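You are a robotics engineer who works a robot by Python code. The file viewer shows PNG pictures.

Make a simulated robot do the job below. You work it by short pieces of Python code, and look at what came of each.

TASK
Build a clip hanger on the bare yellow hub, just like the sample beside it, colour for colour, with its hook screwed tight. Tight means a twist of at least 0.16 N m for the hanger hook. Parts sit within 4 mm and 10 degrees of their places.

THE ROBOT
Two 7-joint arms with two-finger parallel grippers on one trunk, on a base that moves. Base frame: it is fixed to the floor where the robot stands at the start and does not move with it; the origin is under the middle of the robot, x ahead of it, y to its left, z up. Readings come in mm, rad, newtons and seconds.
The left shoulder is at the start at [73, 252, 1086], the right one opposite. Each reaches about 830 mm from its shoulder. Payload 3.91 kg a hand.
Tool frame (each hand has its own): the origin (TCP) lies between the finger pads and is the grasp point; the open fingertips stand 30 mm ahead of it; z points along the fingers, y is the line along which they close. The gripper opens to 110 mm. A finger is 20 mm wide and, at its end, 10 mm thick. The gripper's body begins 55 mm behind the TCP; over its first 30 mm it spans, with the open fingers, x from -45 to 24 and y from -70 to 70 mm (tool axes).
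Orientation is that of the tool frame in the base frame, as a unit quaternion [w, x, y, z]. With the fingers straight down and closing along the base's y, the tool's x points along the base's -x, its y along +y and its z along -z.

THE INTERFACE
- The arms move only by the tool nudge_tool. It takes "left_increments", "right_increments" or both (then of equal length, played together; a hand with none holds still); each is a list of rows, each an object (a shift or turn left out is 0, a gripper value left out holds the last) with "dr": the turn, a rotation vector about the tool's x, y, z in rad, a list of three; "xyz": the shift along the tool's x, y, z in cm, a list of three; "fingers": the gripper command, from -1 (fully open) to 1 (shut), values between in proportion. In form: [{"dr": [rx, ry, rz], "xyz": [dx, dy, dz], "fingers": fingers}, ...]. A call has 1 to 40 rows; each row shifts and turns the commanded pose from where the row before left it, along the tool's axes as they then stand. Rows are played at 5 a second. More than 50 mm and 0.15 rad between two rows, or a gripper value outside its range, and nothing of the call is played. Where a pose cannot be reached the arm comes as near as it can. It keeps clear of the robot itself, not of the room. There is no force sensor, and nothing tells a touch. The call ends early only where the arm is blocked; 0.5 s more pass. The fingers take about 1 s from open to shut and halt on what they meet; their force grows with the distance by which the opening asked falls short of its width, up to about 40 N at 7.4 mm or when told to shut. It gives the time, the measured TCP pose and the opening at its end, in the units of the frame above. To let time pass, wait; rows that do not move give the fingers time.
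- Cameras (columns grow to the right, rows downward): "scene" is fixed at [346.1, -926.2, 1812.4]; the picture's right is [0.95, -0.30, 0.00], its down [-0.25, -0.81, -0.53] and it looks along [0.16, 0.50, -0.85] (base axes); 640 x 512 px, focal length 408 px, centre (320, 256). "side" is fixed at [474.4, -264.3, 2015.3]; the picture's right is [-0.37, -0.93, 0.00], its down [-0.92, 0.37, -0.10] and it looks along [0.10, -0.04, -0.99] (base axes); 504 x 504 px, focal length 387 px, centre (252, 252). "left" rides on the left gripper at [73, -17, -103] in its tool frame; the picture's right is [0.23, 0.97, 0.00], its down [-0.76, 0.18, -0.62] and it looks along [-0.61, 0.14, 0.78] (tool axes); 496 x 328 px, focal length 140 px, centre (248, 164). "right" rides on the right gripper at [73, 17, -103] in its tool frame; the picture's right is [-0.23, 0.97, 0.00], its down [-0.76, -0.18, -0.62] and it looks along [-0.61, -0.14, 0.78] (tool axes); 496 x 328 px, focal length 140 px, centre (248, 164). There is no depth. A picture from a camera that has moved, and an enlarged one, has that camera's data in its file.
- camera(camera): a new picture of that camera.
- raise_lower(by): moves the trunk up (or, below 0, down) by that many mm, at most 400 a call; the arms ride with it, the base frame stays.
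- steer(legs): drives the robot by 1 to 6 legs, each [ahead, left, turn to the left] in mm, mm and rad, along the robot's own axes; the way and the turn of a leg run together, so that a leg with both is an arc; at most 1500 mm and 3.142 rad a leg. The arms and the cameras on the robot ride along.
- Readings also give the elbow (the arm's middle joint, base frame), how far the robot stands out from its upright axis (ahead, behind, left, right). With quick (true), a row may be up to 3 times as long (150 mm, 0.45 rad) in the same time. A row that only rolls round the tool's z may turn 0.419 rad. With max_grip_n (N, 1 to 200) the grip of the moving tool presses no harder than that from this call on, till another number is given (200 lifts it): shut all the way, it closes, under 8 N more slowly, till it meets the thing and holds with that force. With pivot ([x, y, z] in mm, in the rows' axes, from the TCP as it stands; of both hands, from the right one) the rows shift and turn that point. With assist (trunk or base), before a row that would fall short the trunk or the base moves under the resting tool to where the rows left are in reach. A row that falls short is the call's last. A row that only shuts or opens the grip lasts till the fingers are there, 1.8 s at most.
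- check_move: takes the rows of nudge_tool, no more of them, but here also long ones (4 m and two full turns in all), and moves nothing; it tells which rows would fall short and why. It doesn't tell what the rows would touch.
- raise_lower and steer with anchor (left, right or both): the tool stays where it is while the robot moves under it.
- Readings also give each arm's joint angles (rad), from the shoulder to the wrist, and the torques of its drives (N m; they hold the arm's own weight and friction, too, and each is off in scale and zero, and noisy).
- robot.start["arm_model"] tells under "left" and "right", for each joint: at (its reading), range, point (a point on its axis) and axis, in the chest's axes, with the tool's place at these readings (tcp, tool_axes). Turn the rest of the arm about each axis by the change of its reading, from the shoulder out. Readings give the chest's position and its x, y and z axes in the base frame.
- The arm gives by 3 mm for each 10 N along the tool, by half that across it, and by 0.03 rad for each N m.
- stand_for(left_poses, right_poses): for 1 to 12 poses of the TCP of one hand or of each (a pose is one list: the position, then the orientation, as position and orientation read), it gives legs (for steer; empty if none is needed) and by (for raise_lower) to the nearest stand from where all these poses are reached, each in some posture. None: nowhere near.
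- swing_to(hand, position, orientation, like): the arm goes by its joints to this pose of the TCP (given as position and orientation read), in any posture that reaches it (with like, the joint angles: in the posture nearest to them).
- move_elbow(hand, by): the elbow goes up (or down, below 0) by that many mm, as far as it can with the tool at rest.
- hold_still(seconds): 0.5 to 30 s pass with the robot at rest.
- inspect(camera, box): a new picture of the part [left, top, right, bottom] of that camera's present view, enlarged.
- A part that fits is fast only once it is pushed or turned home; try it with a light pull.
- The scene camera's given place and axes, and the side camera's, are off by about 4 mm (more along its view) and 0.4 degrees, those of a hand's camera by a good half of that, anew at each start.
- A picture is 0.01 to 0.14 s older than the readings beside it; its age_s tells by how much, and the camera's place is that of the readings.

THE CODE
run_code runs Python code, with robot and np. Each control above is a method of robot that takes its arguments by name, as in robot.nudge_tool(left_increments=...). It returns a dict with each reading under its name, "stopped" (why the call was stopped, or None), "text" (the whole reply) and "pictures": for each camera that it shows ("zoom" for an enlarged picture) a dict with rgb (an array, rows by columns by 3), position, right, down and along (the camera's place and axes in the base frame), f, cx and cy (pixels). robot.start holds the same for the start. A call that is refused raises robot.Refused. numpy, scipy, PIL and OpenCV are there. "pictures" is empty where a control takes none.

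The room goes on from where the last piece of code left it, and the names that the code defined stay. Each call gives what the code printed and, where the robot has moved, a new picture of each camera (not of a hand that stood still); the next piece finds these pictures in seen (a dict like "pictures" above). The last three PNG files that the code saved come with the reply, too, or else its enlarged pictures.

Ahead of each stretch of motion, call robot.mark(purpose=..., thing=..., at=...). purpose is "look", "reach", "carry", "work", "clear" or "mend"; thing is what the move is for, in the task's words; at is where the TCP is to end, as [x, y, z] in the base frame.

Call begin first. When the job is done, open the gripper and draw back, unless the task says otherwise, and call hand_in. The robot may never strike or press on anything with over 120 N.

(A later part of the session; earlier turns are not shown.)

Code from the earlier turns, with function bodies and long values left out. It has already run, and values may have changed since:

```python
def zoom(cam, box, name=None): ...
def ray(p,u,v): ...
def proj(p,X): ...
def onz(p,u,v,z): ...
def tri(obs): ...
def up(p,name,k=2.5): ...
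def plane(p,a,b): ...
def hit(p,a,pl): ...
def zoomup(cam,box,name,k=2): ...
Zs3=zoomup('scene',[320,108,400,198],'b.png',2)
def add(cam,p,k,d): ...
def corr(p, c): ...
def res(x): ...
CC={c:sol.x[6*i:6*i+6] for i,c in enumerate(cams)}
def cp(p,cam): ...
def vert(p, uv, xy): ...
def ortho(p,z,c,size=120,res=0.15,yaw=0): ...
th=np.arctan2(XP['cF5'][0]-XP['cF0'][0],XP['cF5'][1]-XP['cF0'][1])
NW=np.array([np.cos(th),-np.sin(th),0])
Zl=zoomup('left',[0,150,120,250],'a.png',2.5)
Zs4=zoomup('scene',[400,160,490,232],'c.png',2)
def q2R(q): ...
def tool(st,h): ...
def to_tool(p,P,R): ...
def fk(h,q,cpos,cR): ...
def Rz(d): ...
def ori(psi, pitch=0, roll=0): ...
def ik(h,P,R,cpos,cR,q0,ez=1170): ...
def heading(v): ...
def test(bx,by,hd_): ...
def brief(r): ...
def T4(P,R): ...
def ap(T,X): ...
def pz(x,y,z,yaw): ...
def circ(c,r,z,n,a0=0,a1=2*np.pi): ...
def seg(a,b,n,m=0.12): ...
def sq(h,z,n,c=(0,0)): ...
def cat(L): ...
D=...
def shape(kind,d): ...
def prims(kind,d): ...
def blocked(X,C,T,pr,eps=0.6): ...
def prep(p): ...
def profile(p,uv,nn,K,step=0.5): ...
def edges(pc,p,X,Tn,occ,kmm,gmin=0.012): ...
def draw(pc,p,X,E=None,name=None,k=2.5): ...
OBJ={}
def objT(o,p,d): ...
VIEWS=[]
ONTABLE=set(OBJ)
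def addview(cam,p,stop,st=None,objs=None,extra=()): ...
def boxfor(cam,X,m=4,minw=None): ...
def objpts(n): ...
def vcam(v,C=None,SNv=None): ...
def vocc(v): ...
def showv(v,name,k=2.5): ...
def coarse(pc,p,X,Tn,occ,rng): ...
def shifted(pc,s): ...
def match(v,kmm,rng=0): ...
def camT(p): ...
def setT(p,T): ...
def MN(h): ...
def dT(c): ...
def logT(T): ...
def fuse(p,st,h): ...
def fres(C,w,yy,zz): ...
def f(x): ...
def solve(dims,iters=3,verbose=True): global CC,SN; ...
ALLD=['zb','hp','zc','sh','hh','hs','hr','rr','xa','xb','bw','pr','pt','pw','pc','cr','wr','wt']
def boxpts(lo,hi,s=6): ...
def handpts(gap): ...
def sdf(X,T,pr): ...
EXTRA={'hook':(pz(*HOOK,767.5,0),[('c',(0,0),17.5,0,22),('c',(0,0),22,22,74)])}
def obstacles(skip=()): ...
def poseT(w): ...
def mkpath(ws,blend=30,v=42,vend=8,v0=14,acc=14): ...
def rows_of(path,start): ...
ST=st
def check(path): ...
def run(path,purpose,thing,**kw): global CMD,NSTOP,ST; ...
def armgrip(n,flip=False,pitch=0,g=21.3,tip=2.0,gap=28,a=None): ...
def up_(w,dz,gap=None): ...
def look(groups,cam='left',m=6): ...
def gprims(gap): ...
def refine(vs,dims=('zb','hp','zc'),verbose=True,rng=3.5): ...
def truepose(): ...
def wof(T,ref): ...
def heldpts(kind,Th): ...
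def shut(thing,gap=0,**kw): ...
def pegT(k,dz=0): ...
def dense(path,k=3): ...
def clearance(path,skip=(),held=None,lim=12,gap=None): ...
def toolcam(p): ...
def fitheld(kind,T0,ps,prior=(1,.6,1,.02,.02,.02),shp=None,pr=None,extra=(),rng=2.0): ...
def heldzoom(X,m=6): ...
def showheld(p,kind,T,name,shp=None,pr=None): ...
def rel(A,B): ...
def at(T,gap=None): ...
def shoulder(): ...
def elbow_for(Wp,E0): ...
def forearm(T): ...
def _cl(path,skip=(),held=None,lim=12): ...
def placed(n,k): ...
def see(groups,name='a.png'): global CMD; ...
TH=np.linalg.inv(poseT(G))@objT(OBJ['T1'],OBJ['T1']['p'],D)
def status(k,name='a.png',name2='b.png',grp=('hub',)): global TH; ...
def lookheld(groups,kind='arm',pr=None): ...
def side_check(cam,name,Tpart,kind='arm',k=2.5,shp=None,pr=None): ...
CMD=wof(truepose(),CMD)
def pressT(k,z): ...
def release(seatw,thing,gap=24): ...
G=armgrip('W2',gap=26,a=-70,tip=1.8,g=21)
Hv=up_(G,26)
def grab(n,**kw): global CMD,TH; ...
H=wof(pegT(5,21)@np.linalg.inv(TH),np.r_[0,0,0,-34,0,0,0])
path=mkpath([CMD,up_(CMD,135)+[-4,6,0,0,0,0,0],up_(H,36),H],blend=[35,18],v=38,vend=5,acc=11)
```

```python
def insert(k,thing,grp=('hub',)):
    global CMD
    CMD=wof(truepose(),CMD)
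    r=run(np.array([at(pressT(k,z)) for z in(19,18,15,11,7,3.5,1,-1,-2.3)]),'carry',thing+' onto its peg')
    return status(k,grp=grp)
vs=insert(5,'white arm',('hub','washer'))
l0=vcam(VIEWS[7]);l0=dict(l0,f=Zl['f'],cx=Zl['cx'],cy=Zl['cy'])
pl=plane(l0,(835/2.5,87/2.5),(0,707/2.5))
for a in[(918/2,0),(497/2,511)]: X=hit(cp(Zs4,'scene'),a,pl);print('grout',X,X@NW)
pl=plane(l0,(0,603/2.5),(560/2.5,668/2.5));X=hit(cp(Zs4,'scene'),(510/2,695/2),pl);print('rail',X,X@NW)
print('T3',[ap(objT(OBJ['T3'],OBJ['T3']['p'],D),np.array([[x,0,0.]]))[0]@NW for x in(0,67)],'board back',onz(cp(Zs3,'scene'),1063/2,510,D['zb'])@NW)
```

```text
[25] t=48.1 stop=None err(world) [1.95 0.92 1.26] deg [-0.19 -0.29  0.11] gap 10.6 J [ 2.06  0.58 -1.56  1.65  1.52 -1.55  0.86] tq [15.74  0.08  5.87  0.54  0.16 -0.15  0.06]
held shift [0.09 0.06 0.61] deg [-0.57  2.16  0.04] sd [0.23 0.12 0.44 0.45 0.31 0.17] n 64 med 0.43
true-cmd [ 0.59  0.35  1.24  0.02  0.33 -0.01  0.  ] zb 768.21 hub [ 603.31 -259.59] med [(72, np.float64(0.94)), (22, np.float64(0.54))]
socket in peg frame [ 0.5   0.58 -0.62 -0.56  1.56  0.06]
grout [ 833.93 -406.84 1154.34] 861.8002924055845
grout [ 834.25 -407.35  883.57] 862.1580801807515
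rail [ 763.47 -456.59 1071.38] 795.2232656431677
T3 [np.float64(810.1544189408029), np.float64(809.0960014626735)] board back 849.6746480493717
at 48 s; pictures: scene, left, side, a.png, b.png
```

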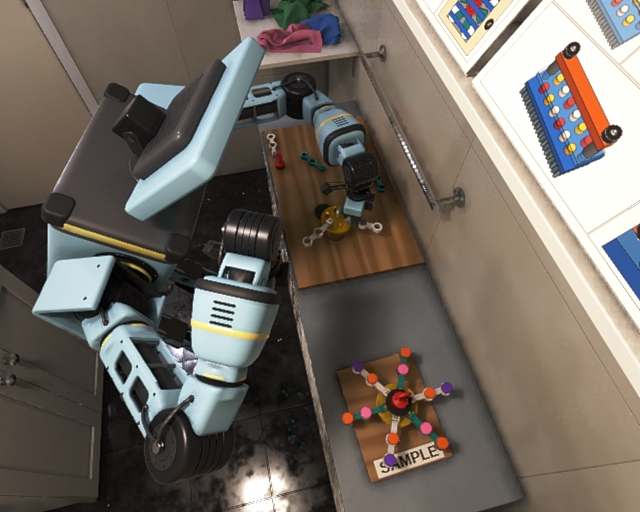

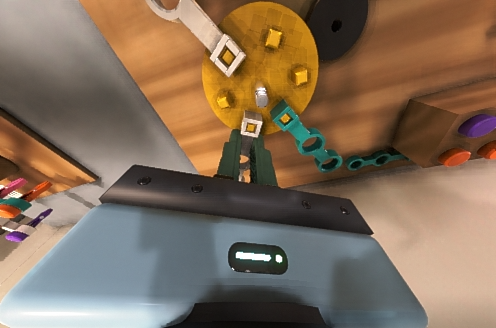

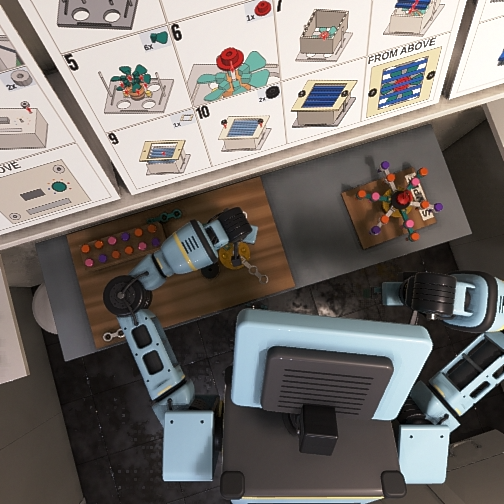

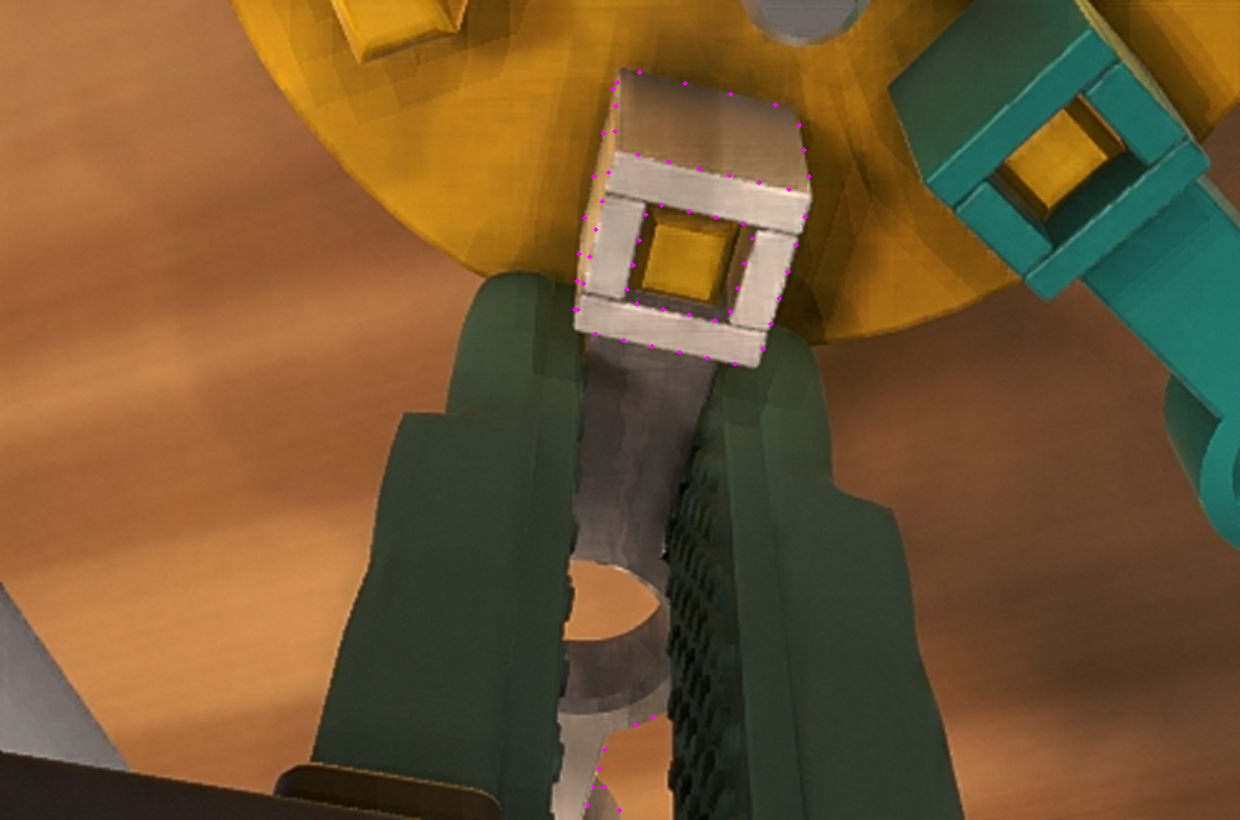

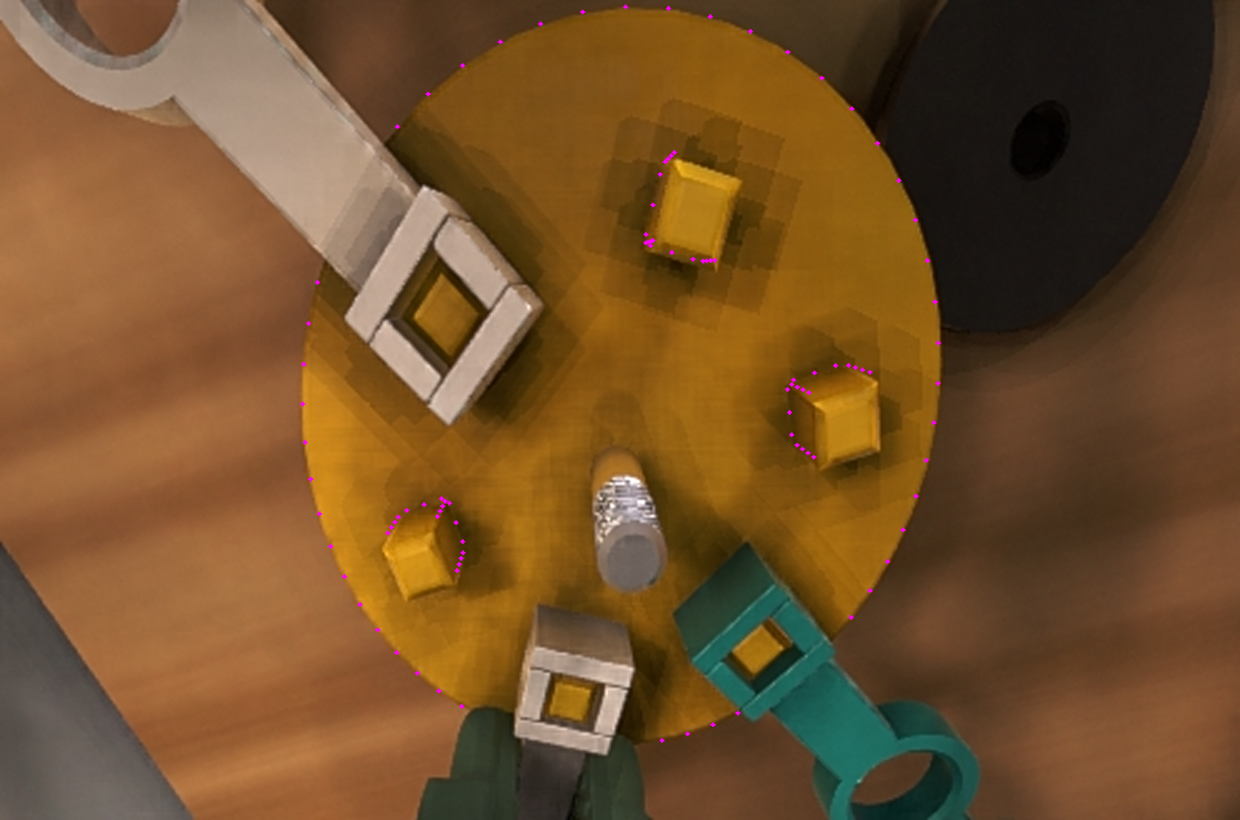

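```python
def obstacles(skip=()):
    O={'wall':lambda X:860-X@NW,'rail':lambda X:np.hypot(X@NW-794,X[:,2]-1073)-10,'board':lambda X:X[:,2]-D['zb'],'rack':lambda X:sdf(X,pz(*OBJ['cF0']['p'][:2],0,-th),[('b',(-18,-21,767),(63,232,829))])}
    for n in ONTABLE: O[n]=(lambda X,n=n:sdf(X,objT(OBJ[n],OBJ[n]['p'],D),prims(OBJ[n]['kind'],D)))
    for n,(T,pr) in EXTRA.items(): O[n]=(lambda X,T=T,pr=pr:sdf(X,T,pr))
    return {k:v for k,v in O.items() if k not in skip}
def letgo(thing,dz=1.5,gap=23):
    return run(np.array([up_(CMD,dz),up_(CMD,dz,gap),up_(CMD,dz,gap)]),'clear',thing)
r=letgo('white arm');placed('W2p',5)
wp=OBJ['washer']['p']
G=np.array([wp[0],wp[1],D['zb']+31.2,-83,0,0,72]);Hv=up_(G,28)
path=mkpath([CMD,up_(CMD,56),[600,-185,930,-75,0,0,60],up_(G,80),Hv],blend=[20,30,25])
clearance(path,lim=15)
r=run(path,'reach','black disc')
w=see([['washer'],['T2']])
side_check('scene','b.png',pegT(5),k=2)
```

```text
[26] t=48.9 stop=None err(world) [1.55 0.62 0.26] deg [-0.15 -0.18  0.11] gap 22.6 J [ 2.06  0.58 -1.56  1.65  1.52 -1.55  0.86] tq [17.68  1.    6.81  0.03 -0.08 -0.17  0.03]
clearance (of 39 ): {'fing-W2p': (5.0, 1), 'fing-hub': (5.6, 0)}
[27] t=52.0 stop=None err(world) [ 1.72 -0.72  0.99] deg [-0.08 -0.09  0.22] gap 71.8 J [ 1.97  0.95 -1.62  2.06  1.42 -1.47  0.04] tq [14.21  0.54  6.63  0.69  0.1  -0.08  0.05]
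true-cmd [ 2.5  -0.11 -0.14  0.19  0.01 -0.09  0.  ] zb 768.24 med [np.float64(0.21), None]
at 52 s; pictures: scene, left, side, a.png, b.png
```

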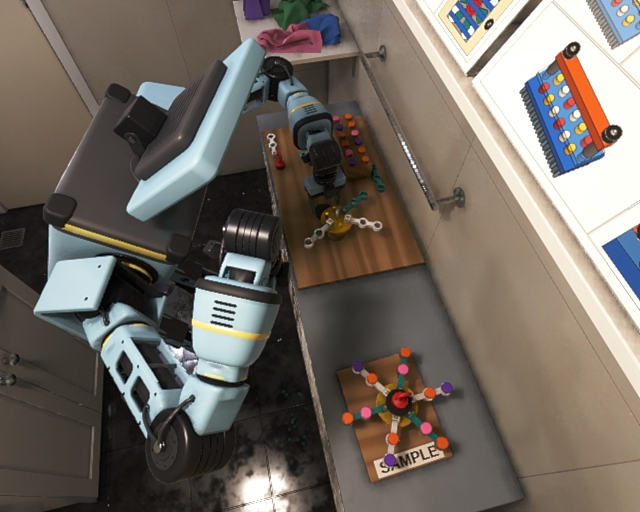

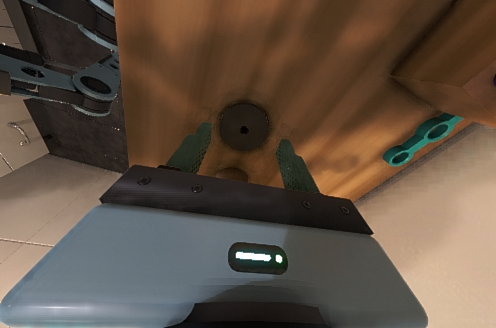

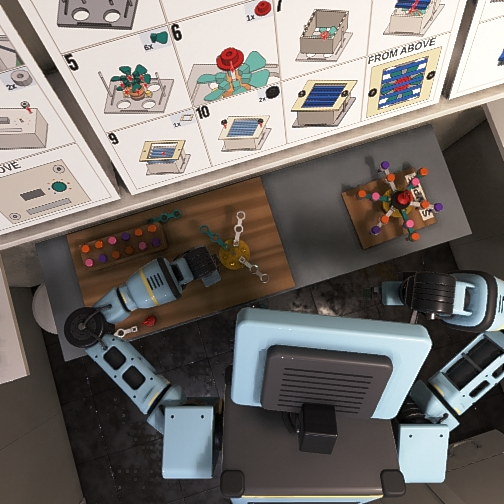

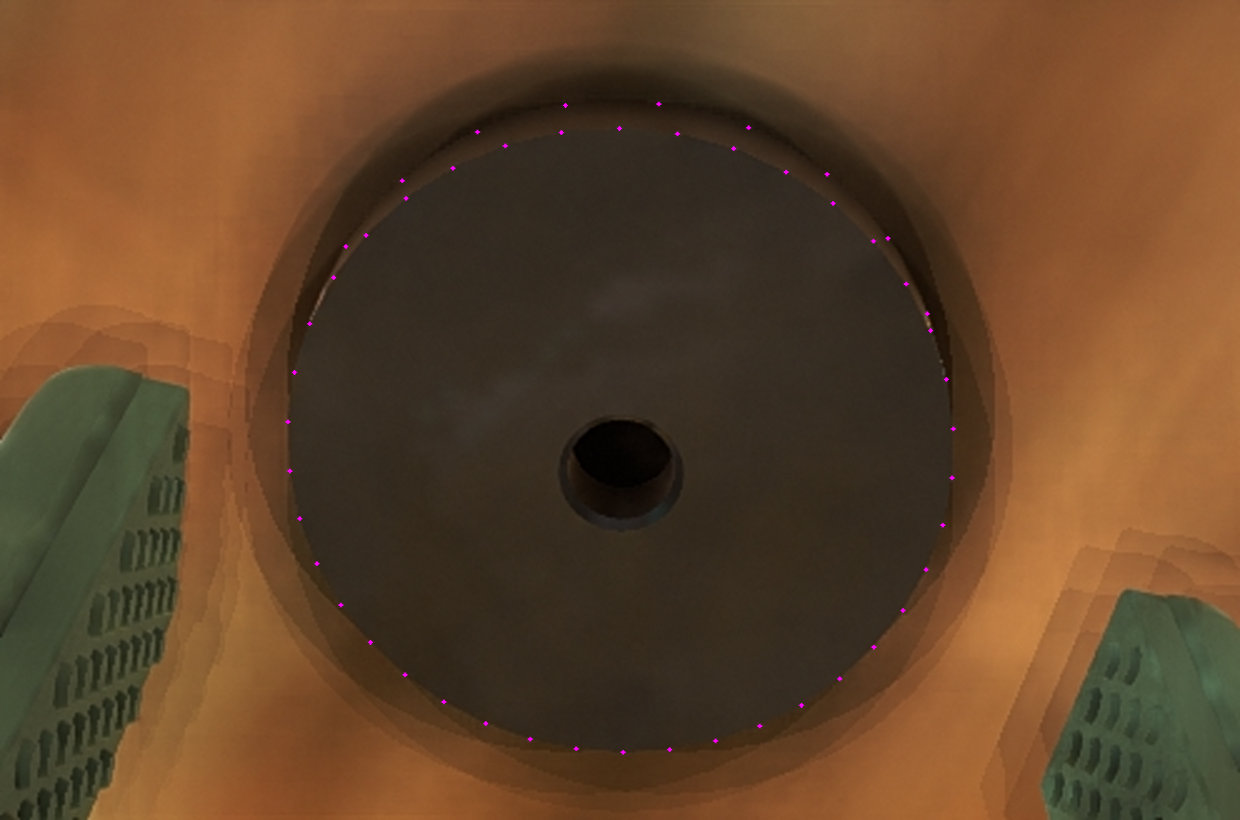

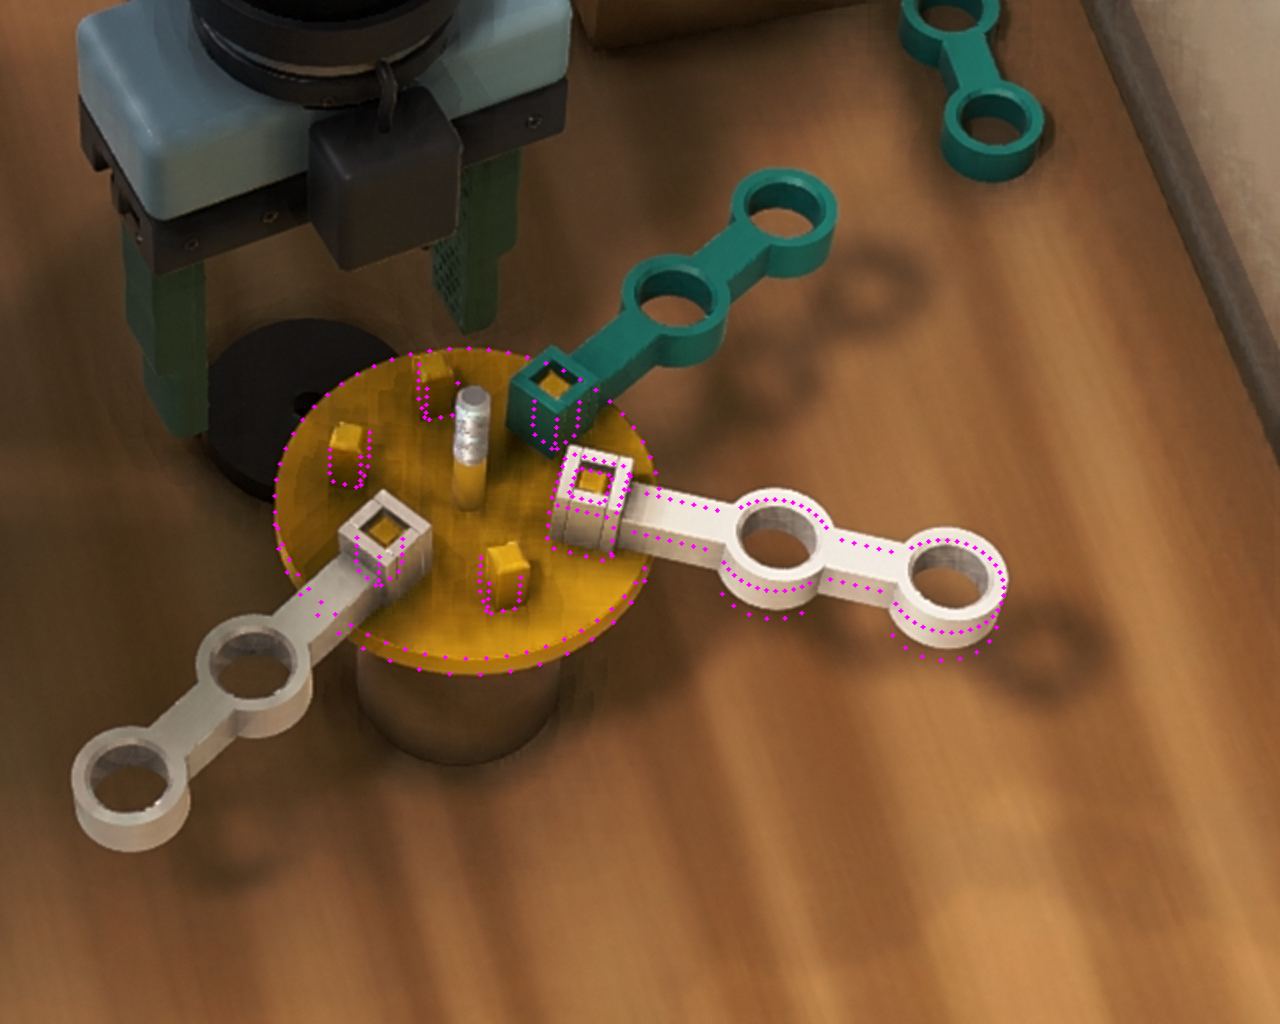

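```python
def fixedviews(X,cs=('scene','side','right')):
    out=[]
    for cam in cs:
        p=zoom(cam,boxfor(cam,X,4))
        pc=vcam([v for v in VIEWS if v['stop']==('right',1)][0]) if cam=='right' else cp(p,cam)
        out.append((dict(pc,f=p['f'],cx=p['cx'],cy=p['cy']),p))
    return out
def handocc(): return [(poseT(CMD),gprims(ST['left_finger_gap'])+[('b',(-46,-25,-110),(0,25,-54)),('c',(0,0),55,-245,-100),('b',(30,-44,-165),(110,2,-92))])]
def fitworld(kind,T0,pv,prior=(2,2,2,.05,.05,.05),shp=None,pr=None,occ0=(),rng=3,tag=''):
    X,Tn=shp if shp is not None else shape(kind,D);pr=pr if pr is not None else prims(kind,D);x=np.zeros(6)
    for it,k in enumerate((1.8,1.5,1.0,0.7)):
        T=T0@dT(x);M=[]
        for pc,p in pv:
            occ=[(T,pr)]+list(occ0);Xw=ap(T,X);Tw=Tn@T[:3,:3].T
            q=shifted(pc,coarse(pc,p,Xw,Tw,occ,rng)) if it==0 and rng else pc
            e=edges(q,p,Xw,Tw,occ,k)
            if e is not None and len(e[0])>8: M.append((pc,)+e)
        def f(x):
            T=T0@dT(x);return np.concatenate([((proj(pc,ap(T,X[i]))-uv)*nn).sum(1)/np.hypot(.5,.12*s_) for pc,i,uv,nn,s_ in M])
        for _ in range(5):
            r0=f(x);J=np.stack([(f(x+1e-4*e)-r0)/1e-4 for e in np.eye(6)],1);w=.3/(1+(r0/1.5)**2)
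            Hs=J.T@(J*w[:,None])+np.diag(1/np.array(prior)**2);x=x-np.linalg.solve(Hs,J.T@(w*r0)+x/np.array(prior)**2)
    print(tag,'shift',x[:3],'deg',np.degrees(x[3:]),'sd',np.sqrt(np.diag(np.linalg.inv(Hs)))*[1,1,1,57.3,57.3,57.3],'n',[len(m[1]) for m in M],'med',np.median(np.abs(r0)).round(2))
    return T0@dT(x)
def hubT(): return objT(OBJ['hub'],OBJ['hub']['p'],D)
def drawpv(pv,X,names_):
    for (pc,p),nm in zip(pv,names_): draw(pc,p,X,name=nm,k=2)
pv=fixedviews(objpts('hub'));fitworld('hub',hubT(),pv,occ0=handocc()+list(EXTRA.values()),tag='hub')
for n,k in(('W1',3),('T1p',0),('W2p',5)):
    pv=fixedviews(ap(pegT(k),shape('arm',D)[0]));T=fitworld('arm',pegT(k),pv,occ0=handocc()+[(hubT(),prims('hub',D)[:3])],tag=n)
drawpv(pv,ap(T,shape('arm',D)[0]),['a.png','b.png','c.png'])
```

```text
hub shift [ 0.04 -0.04 -0.21] deg [ 0.2  -0.09  2.74] sd [0.08 0.05 0.13 0.15 0.17 0.15] n [112, 71, 110] med 0.73
W1 shift [-0.03  2.47  1.4 ] deg [1.61 0.95 2.38] sd [0.09 0.11 0.14 0.43 0.17 0.11] n [87, 99, 82] med 0.84
T1p shift [-0.34  1.45  1.4 ] deg [-1.32  3.23  3.27] sd [0.08 0.08 0.11 0.27 0.08 0.06] n [145, 137, 127] med 0.52
W2p shift [-0.36  1.41  1.39] deg [0.32 3.14 3.15] sd [0.05 0.11 0.11 0.28 0.1  0.09] n [144, 136, 147] med 0.48
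at 52 s; pictures: a.png, b.png, c.png
```

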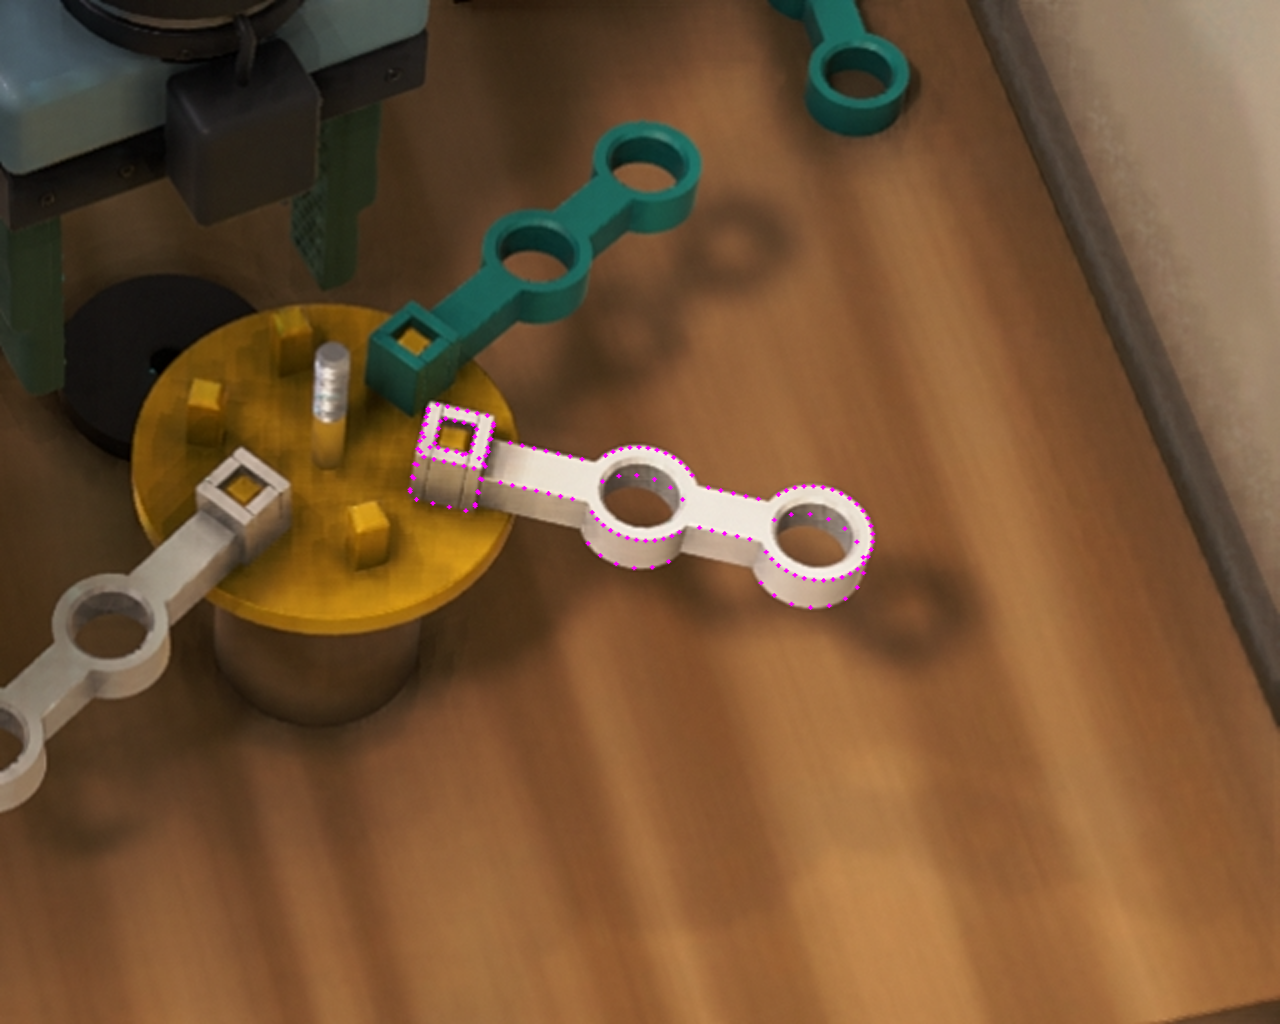

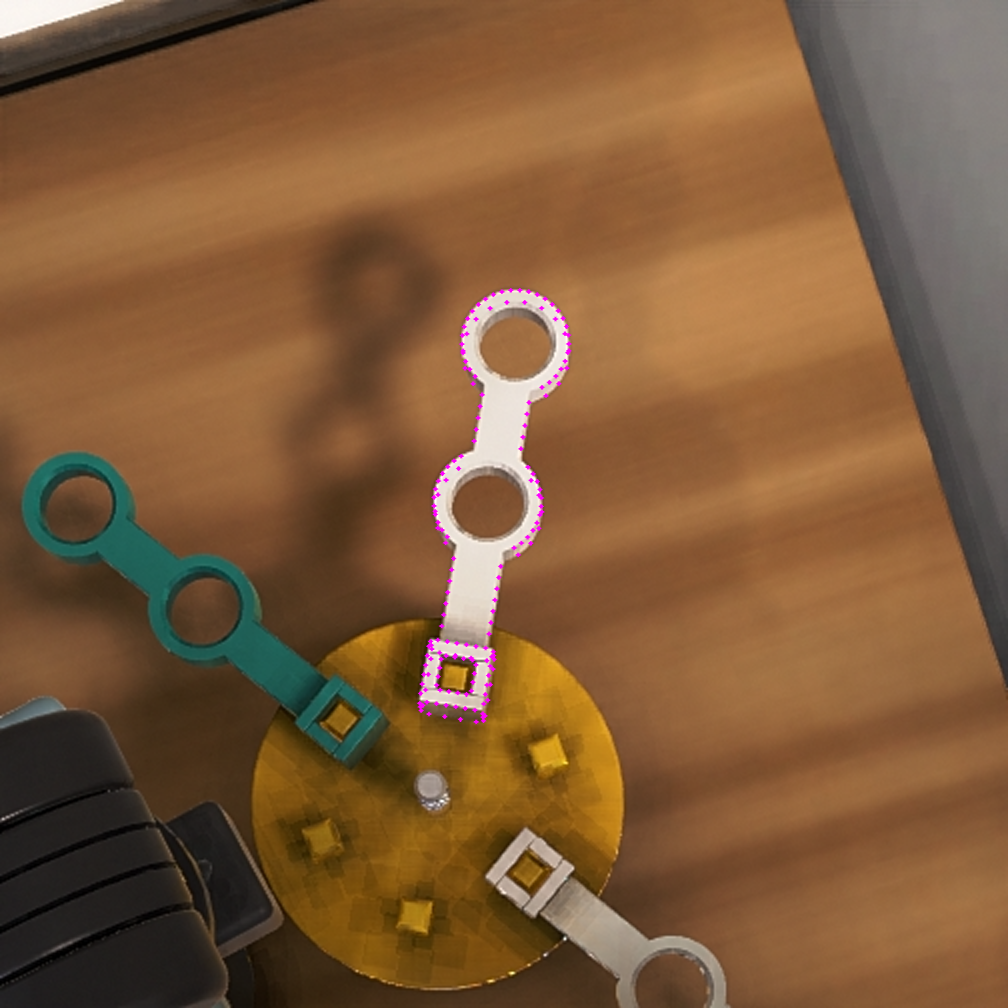

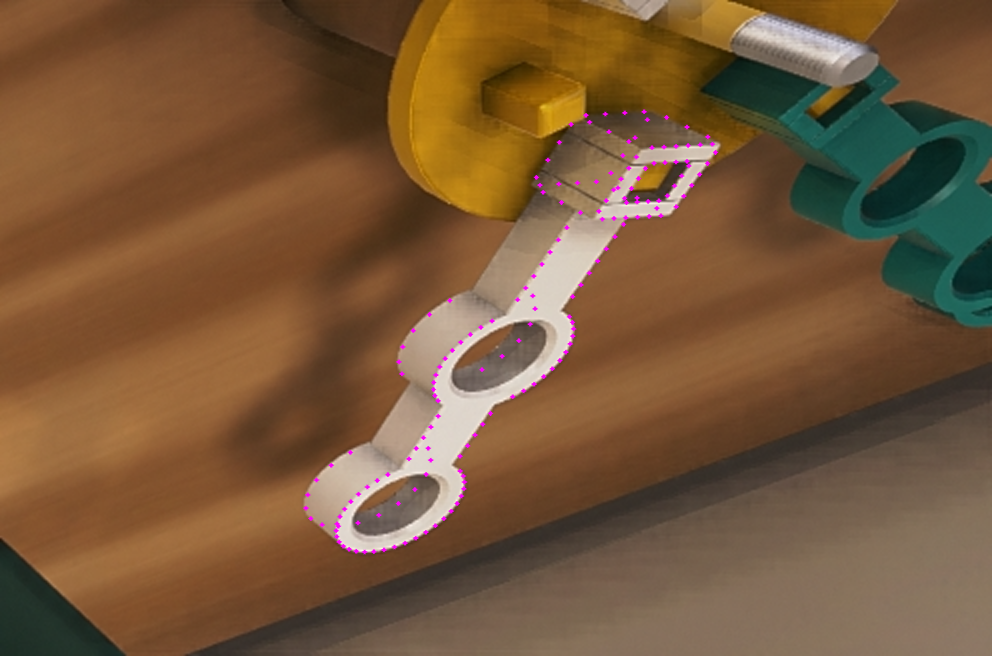

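```python
for v in VIEWS:
    if 'hub' in v['objs'] and v['cam']=='left' and v['stop'][1]>0:
        pc=corr(v['p'],CC['left'])
        try: fitworld('hub',hubT(),[(pc,v['p'])],prior=(1,1,1,.002,.002,.1),occ0=v['extra'],tag=str(v['stop']),rng=2)
        except Exception as e: print(v['stop'],e)
Zb=zoomup('right',boxfor('right',np.vstack([objpts('hub'),[[603,-259,768]]]),6),'a.png',2.5)
Zb=zoomup('left',[190,140,290,206],'b.png',2.5)
```

```text
('left', 1) shift [ 0.19  0.98 -0.33] deg [-0.01  0.01 -0.05] sd [0.15 0.1  0.44 0.11 0.11 0.15] n [177] med 0.42
('left', 2) shift [ 0.27  0.21 -0.73] deg [-0.01 -0.02 -0.13] sd [0.08 0.18 0.27 0.11 0.11 0.17] n [86] med 0.61
('left', 5) shift [ 0.14  0.75 -0.23] deg [ 0.02  0.01 -0.14] sd [0.05 0.06 0.18 0.11 0.11 0.16] n [100] med 0.27
('left', 6) shift [-0.65  0.32  0.17] deg [-0.    0.02  0.85] sd [0.05 0.06 0.17 0.11 0.11 0.16] n [100] med 0.32
('left', 7) shift [-0.03  0.1   0.39] deg [ 0.   -0.02  0.87] sd [0.05 0.06 0.17 0.11 0.11 0.15] n [96] med 0.3
('left', 8) shift [ 0.25 -0.3  -0.42] deg [0.01 0.01 0.58] sd [0.05 0.06 0.17 0.11 0.11 0.16] n [101] med 0.31
('left', 9) shift [-0.71 -0.26 -0.69] deg [-0.    0.02  0.48] sd [0.05 0.06 0.17 0.11 0.11 0.15] n [100] med 0.25
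('left', 10) shift [0.04 0.44 0.39] deg [-0.01 -0.02  0.5 ] sd [0.05 0.06 0.17 0.11 0.11 0.15] n [101] med 0.36
('left', 11) shift [ 0.3  -0.69  0.34] deg [0.   0.01 0.46] sd [0.05 0.06 0.17 0.11 0.11 0.15] n [101] med 0.31
('left', 16) shift [-1.14  0.35  0.25] deg [ 0.01 -0.   -1.07] sd [0.24 0.07 0.33 0.11 0.11 0.32] n [53] med 0.56
('left', 17) shift [-0.26  0.31  0.43] deg [ 0.01 -0.01 -2.16] sd [0.66 0.19 0.64 0.11 0.11 1.  ] n [26] med 0.58
('left', 18) shift [0.07 0.26 0.16] deg [ 0.01  0.   -0.96] sd [0.52 0.13 0.54 0.11 0.11 0.38] n [36] med 0.43
('left', 19) shift [0.05 0.63 0.77] deg [ 0.02  0.01 -0.76] sd [0.5  0.12 0.55 0.11 0.11 0.36] n [38] med 0.4
('left', 24) shift [ 0.17 -0.61 -0.35] deg [-0.    0.   -1.77] sd [0.07 0.07 0.21 0.11 0.11 0.26] n [67] med 0.25
('left', 25) shift [ 1.28 -0.39 -0.13] deg [ 0.05  0.01 -0.42] sd [0.07 0.07 0.2  0.11 0.11 0.24] n [73] med 0.63
at 52 s; pictures: a.png, b.png
```

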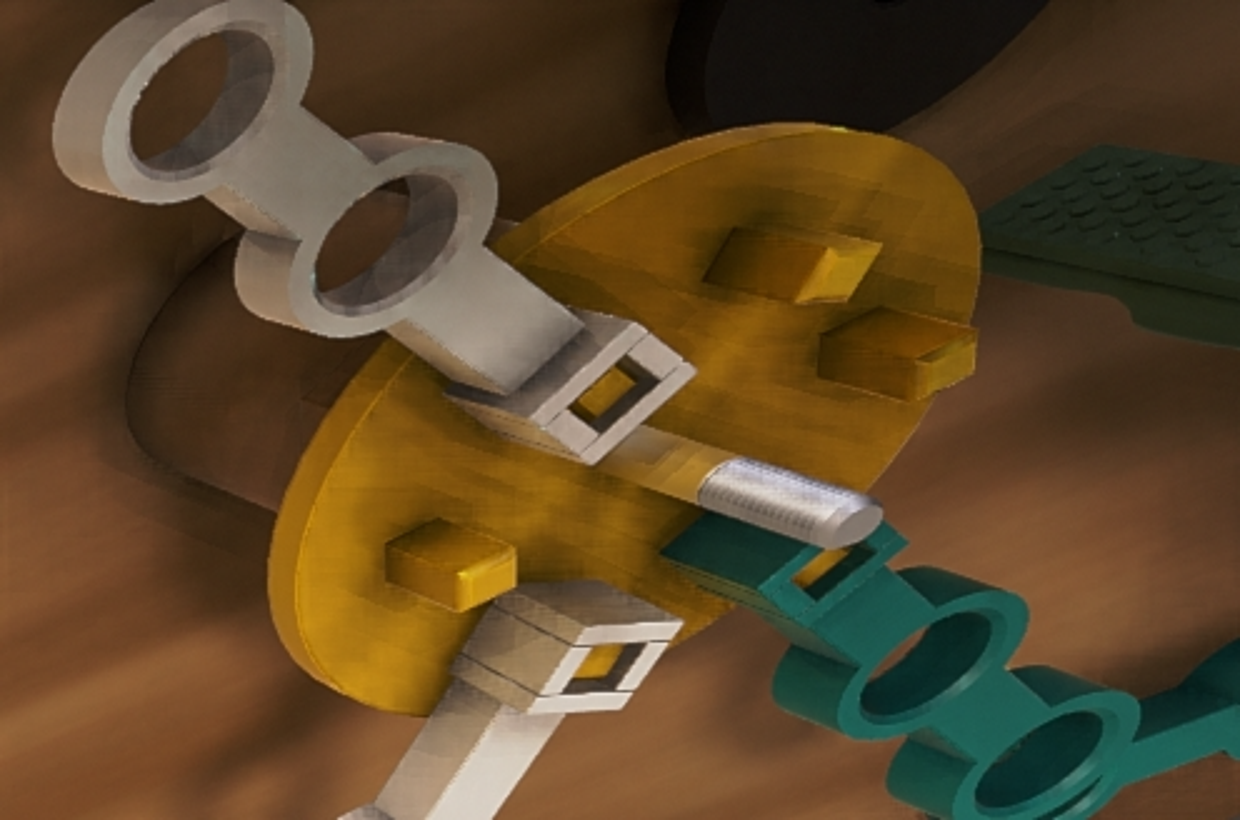

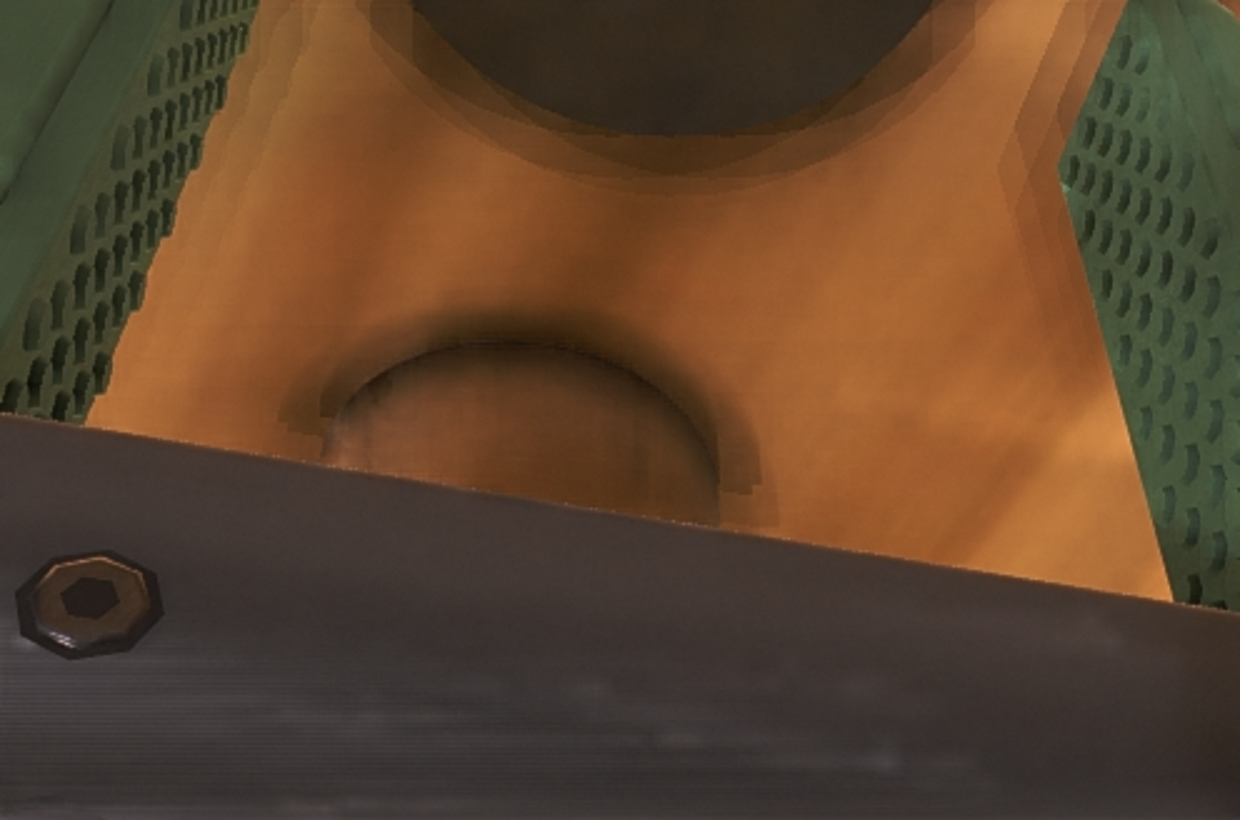

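```python
for v in VIEWS:
    if v['stop'][0]=='left' and v['stop'][1]>5 and 'hub' in v['objs']:
        v['M']=[(m[0],m[1][m[1]<100],m[2][m[1]<100],m[3][m[1]<100],m[4]) if m[0]=='hub' else m for m in v['M']]   # keep only the round rim
solve(ALLD,4,True)
CMD=wof(truepose(),CMD)
wp=OBJ['washer']['p']
G=np.array([wp[0],wp[1],D['zb']+31.3,-83,0,0,71])
THw=np.linalg.inv(poseT(G))@objT(OBJ['washer'],wp,D)
r=run(mkpath([CMD,up_(G,14),G],blend=6,v=14,v0=7,vend=3,acc=5),'reach','black disc')
r=shut('black disc');assert 54<r['left_finger_gap']<59.5
ONTABLE.discard('washer')
E=np.array([580,-70,CMD[2],-83,0,0,0])
path=mkpath([CMD,up_(CMD,16),up_(E,16),up_(E,1.2)],blend=10,v=28,v0=8,vend=3,acc=9)
clearance(path,held=heldpts('washer',THw),gap=58,lim=15)
r=run(path,'carry','black disc out from under the arms to come')
```

```text
med |r| 0.32
scene [-2.39  5.57 11.84] [-0.38 -0.05  0.03] sd [0.88 0.71 0.97]
side [-0.22 -2.4   5.46] [-0.08  0.07 -0.03] sd [1.57 1.37 0.96]
left [2.22 1.04 1.41] [ 0.   -0.09  0.08] sd [0.17 0.18 0.25]
right [-0.38 -0.17  2.36] [-0.03 -0.09  0.07] sd [0.24 0.23 0.3 ]
('left', 19) [ 0.4  -0.13  0.44] [ 0.    0.04 -0.03]
('left', 21) [ 0.35  0.21 -0.12] [-0.02  0.    0.01]
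('left', 24) [ 0.41 -0.37 -0.55] [-0.01 -0.03 -0.02]
('left', 25) [-0.56 -0.51 -0.9 ] [ 0.03 -0.02  0.04]
('left', 27) [ 0.49 -0.62 -0.26] [0.04 0.03 0.01]
{'zb': (768.39, 0.34), 'hp': (77.47, 0.13), 'zc': (838.44, 0.36), 'sh': (7.96, 0.02), 'hh': (4.39, 0.03), 'hs': (17.42, 0.09), 'hr': (11.48, 0.09), 'rr': (13.54, 0.02), 'xa': (45.96, 0.07), 'xb': (87.88, 0.08), 'bw': (6.01, 0.03), 'pr': (46.92, 0.05), 'pt': (6.74, 0.17), 'pw': (3.88, 0.03), 'pc': (30.0, 0.05), 'cr': (11.95, 0.05), 'wr': (28.98, 0.05), 'wt': (7.55, 0.12)}
T2 [641.05   4.37] 116.66 sd [0.3  0.27]
T3 [808.76 -45.38] -95.15 sd [0.35 0.32]
W3 [504.74 116.72] 84.35 sd [0.38 0.34]
hub [ 603.24 -259.59] 25.71 sd [0.16 0.16]
washer [ 592.52 -168.32] 6.28 sd [0.19 0.18]
[28] t=53.1 stop=None err(world) [-0.62 -0.78  1.01] deg [-0.08 -0.09  0.22] gap 71.7 J [ 1.92  0.95 -1.64  2.05  1.36 -1.42  0.05] tq [13.39  1.59  6.34  0.67  0.18  0.05 -0.01]
[29] t=54.1 stop=None err(world) [-1.02 -0.98  0.91] deg [-0.16 -0.01  0.22] gap 56.3 J [ 1.92  0.95 -1.64  2.05  1.37 -1.42  0.05] tq [13.07  1.38  6.06  0.87  0.12 -0.01  0.03]
clearance (of 24 ): {'held-board': (1.2, 23), 'fing-board': (2.5, 23), 'body-hub': (11.1, 0)}
[30] t=56.0 stop=None err(world) [-0.8   2.3   0.81] deg [-0.16 -0.01  0.22] gap 56.3 J [ 1.9   1.26 -1.66  2.18  1.35 -1.37 -0.12] tq [10.46  1.83  6.23  1.03  0.04 -0.04  0.04]
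at 56 s; pictures: scene, left, side
```

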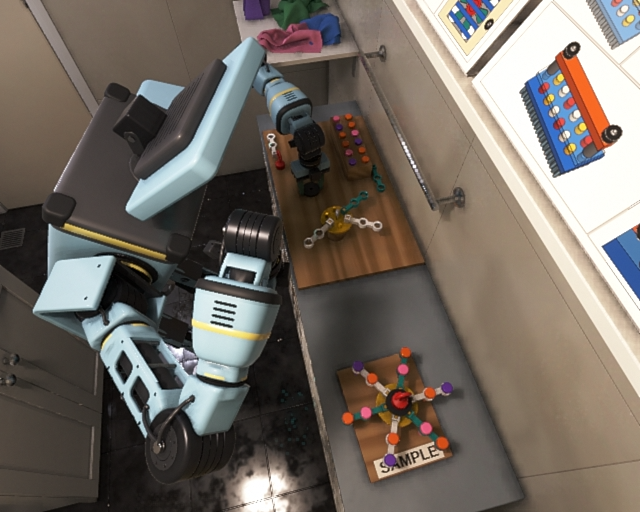

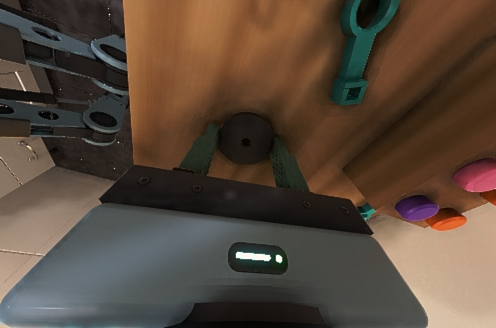

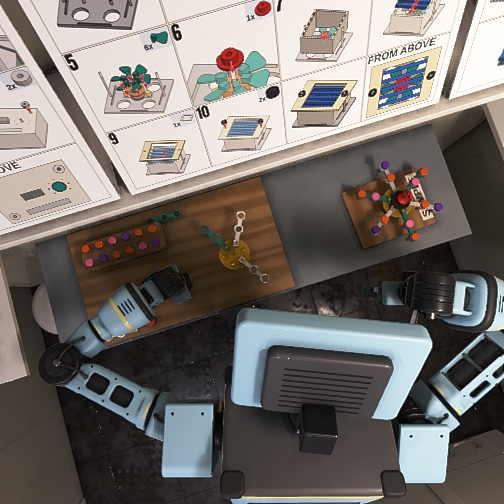

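```python
r=letgo('black disc',dz=-1.4,gap=70)
Tw=poseT(CMD)@THw;OBJ['washer2']=dict(kind='washer',p=np.array([Tw[0,3],Tw[1,3],0.]));ONTABLE.add('washer2')
def hubyaw(cs=('scene','side','right')):
    pv=fixedviews(objpts('hub'),cs);T=hubT()
    for _ in range(2): T=fitworld('hub',T,pv,prior=(.3,.3,.3,.002,.002,.2),occ0=handocc()+[v for k,v in EXTRA.items()],tag='hub',rng=0)
    sethub(np.arctan2(T[1,0],T[0,0]))
PLACED={'W1':3,'T1p':0,'W2p':5}
def sethub(a):
    OBJ['hub']['p'][2]=a;print('hub yaw',np.degrees(a))
    for n,k in PLACED.items(): EXTRA[n]=(pegT(k)@dT(np.array([0,0,1.2,0,DROOP,0])),prims('arm',D))
DROOP=np.radians(3.1);sethub(np.radians(28.6));hubyaw()
def t3grip(roll=-9,tip=4.3,gap=24):
    p=OBJ['T3']['p'];a=np.degrees(p[2]);R=ori(a,0,roll)
    mid=np.array([p[0]+67*np.cos(p[2]),p[1]+67*np.sin(p[2]),D['zb']+7.4])
    return np.r_[mid-(30-(7.4-tip)/np.cos(np.radians(roll)))*R[:,2],a,0,roll,gap]
G=t3grip();Hv=up_(G,20);print(G)
path=mkpath([CMD,up_(CMD,35),[745,-112,835,G[3],0,-9,24],Hv],blend=[20,30],v=38,vend=6)
clearance(path,lim=25);_cl([G],lim=25);check(path)
```

```text
[31] t=56.8 stop=None err(world) [-1.5   1.8   1.11] deg [0.   0.   0.22] gap 70.2 J [ 1.9   1.26 -1.66  2.18  1.35 -1.37 -0.12] tq [10.08  2.03  6.01  1.17  0.02  0.02  0.06]
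hub yaw 28.6
hub shift [ 0.01 -0.1   0.09] deg [ 0.09 -0.06  0.36] sd [0.07 0.04 0.1  0.09 0.09 0.13] n [116, 84, 110] med 0.5
hub shift [-0.   -0.01  0.01] deg [ 0.05 -0.03  0.01] sd [0.07 0.04 0.1  0.09 0.09 0.13] n [115, 84, 111] med 0.47
hub yaw 28.97831193161155
[ 798.56 -111.74  802.32  -95.15    0.     -9.     24.  ]
clearance (of 30 ): {'fing-board': (5.4, 0), 'fing-washer2': (6.1, 0), 'body-wall': (6.4, 29), 'forearm-rail': (6.5, 29), 'fing-T3': (11.2, 29), 'fing-rack': (13.3, 12)}
clearance (of 1 ): {'fing-board': (0.9, 0), 'fing-T3': (2.5, 0), 'body-wall': (6.4, 0), 'forearm-rail': (12.0, 0), 'body-rack': (21.8, 0), 'fing-rack': (22.7, 0)}
check: every row is in reach
at 57 s; pictures: scene, left, side, 235_zoom.png, 237_zoom.png, 239_zoom.png
```

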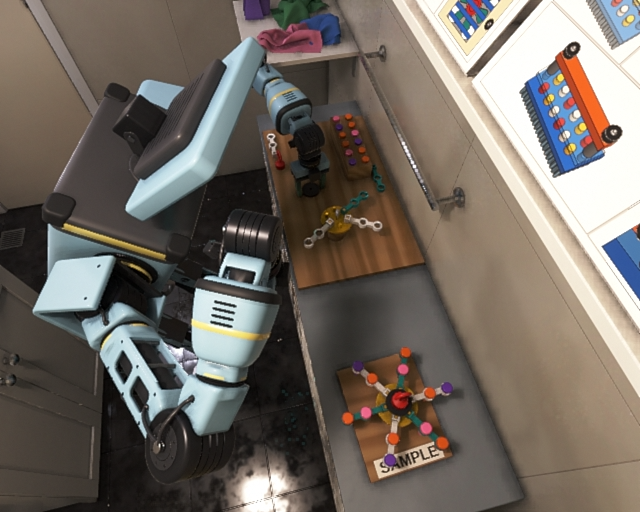

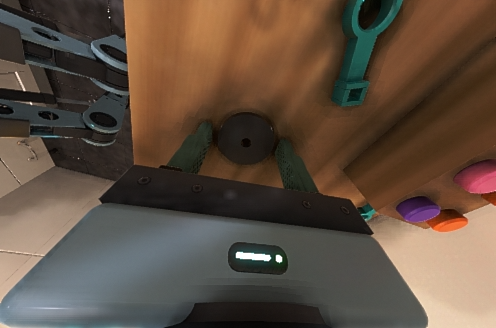

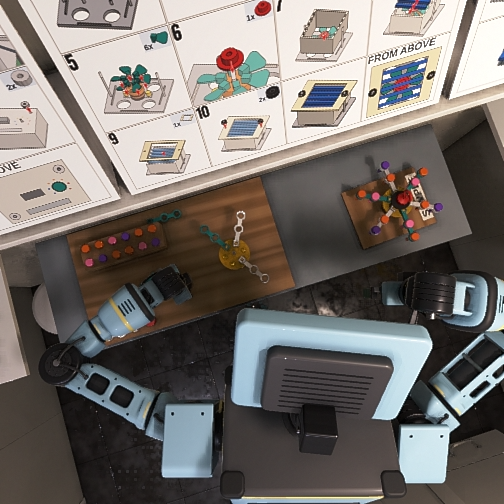

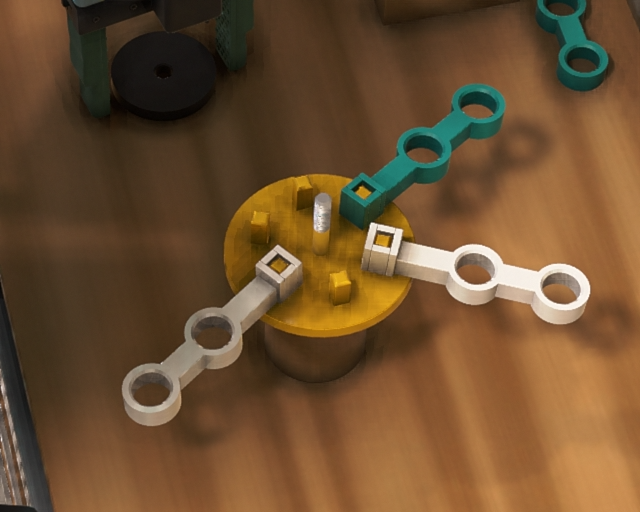

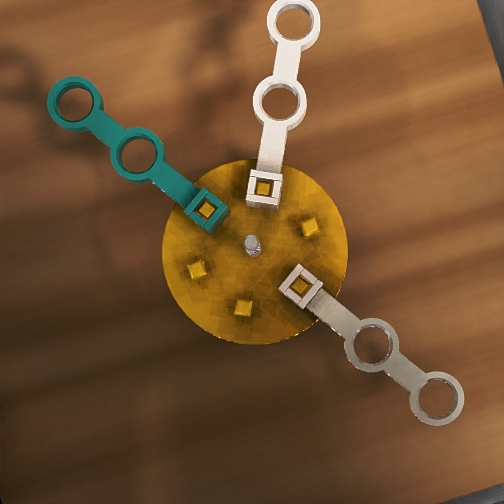

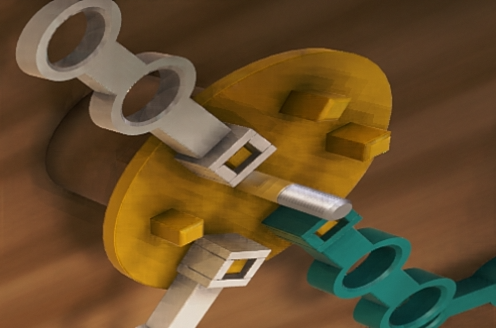

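```python
Hv=up_(G,17)-np.r_[NW*9,0,0,0,0]
path=mkpath([CMD,up_(CMD,35),[735,-112,832,G[3],0,-9,24],Hv],blend=[20,30],v=36,vend=5,acc=11)
clearance(path,lim=25)
r=run(path,'reach','teal arm by the wall')
w=see([['T3']])
zz=zoomup('scene',[335,95,435,215],'b.png',2)
zz=zoomup('right',[380,90,496,167],'c.png',2.5)
```

```text
clearance (of 30 ): {'fing-board': (5.6, 0), 'fing-washer2': (6.1, 0), 'fing-T3': (11.7, 29), 'forearm-rail': (13.5, 29), 'fing-rack': (15.2, 12), 'body-wall': (15.4, 29)}
[32] t=59.4 stop=None err(world) [-1.59  0.37  0.18] deg [-0.25 -0.25 -0.07] gap 24.4 J [ 1.97  0.89 -1.59  1.43  1.38 -1.31 -0.72] tq [17.6   2.17  7.14  0.6  -0.05  0.04  0.11]
true-cmd [-2.38  0.56 -0.87 -0.07  0.34 -0.25  0.  ] zb 768.42 med [np.float64(0.37)]
at 59 s; pictures: scene, left, side, a.png, b.png, c.png
```

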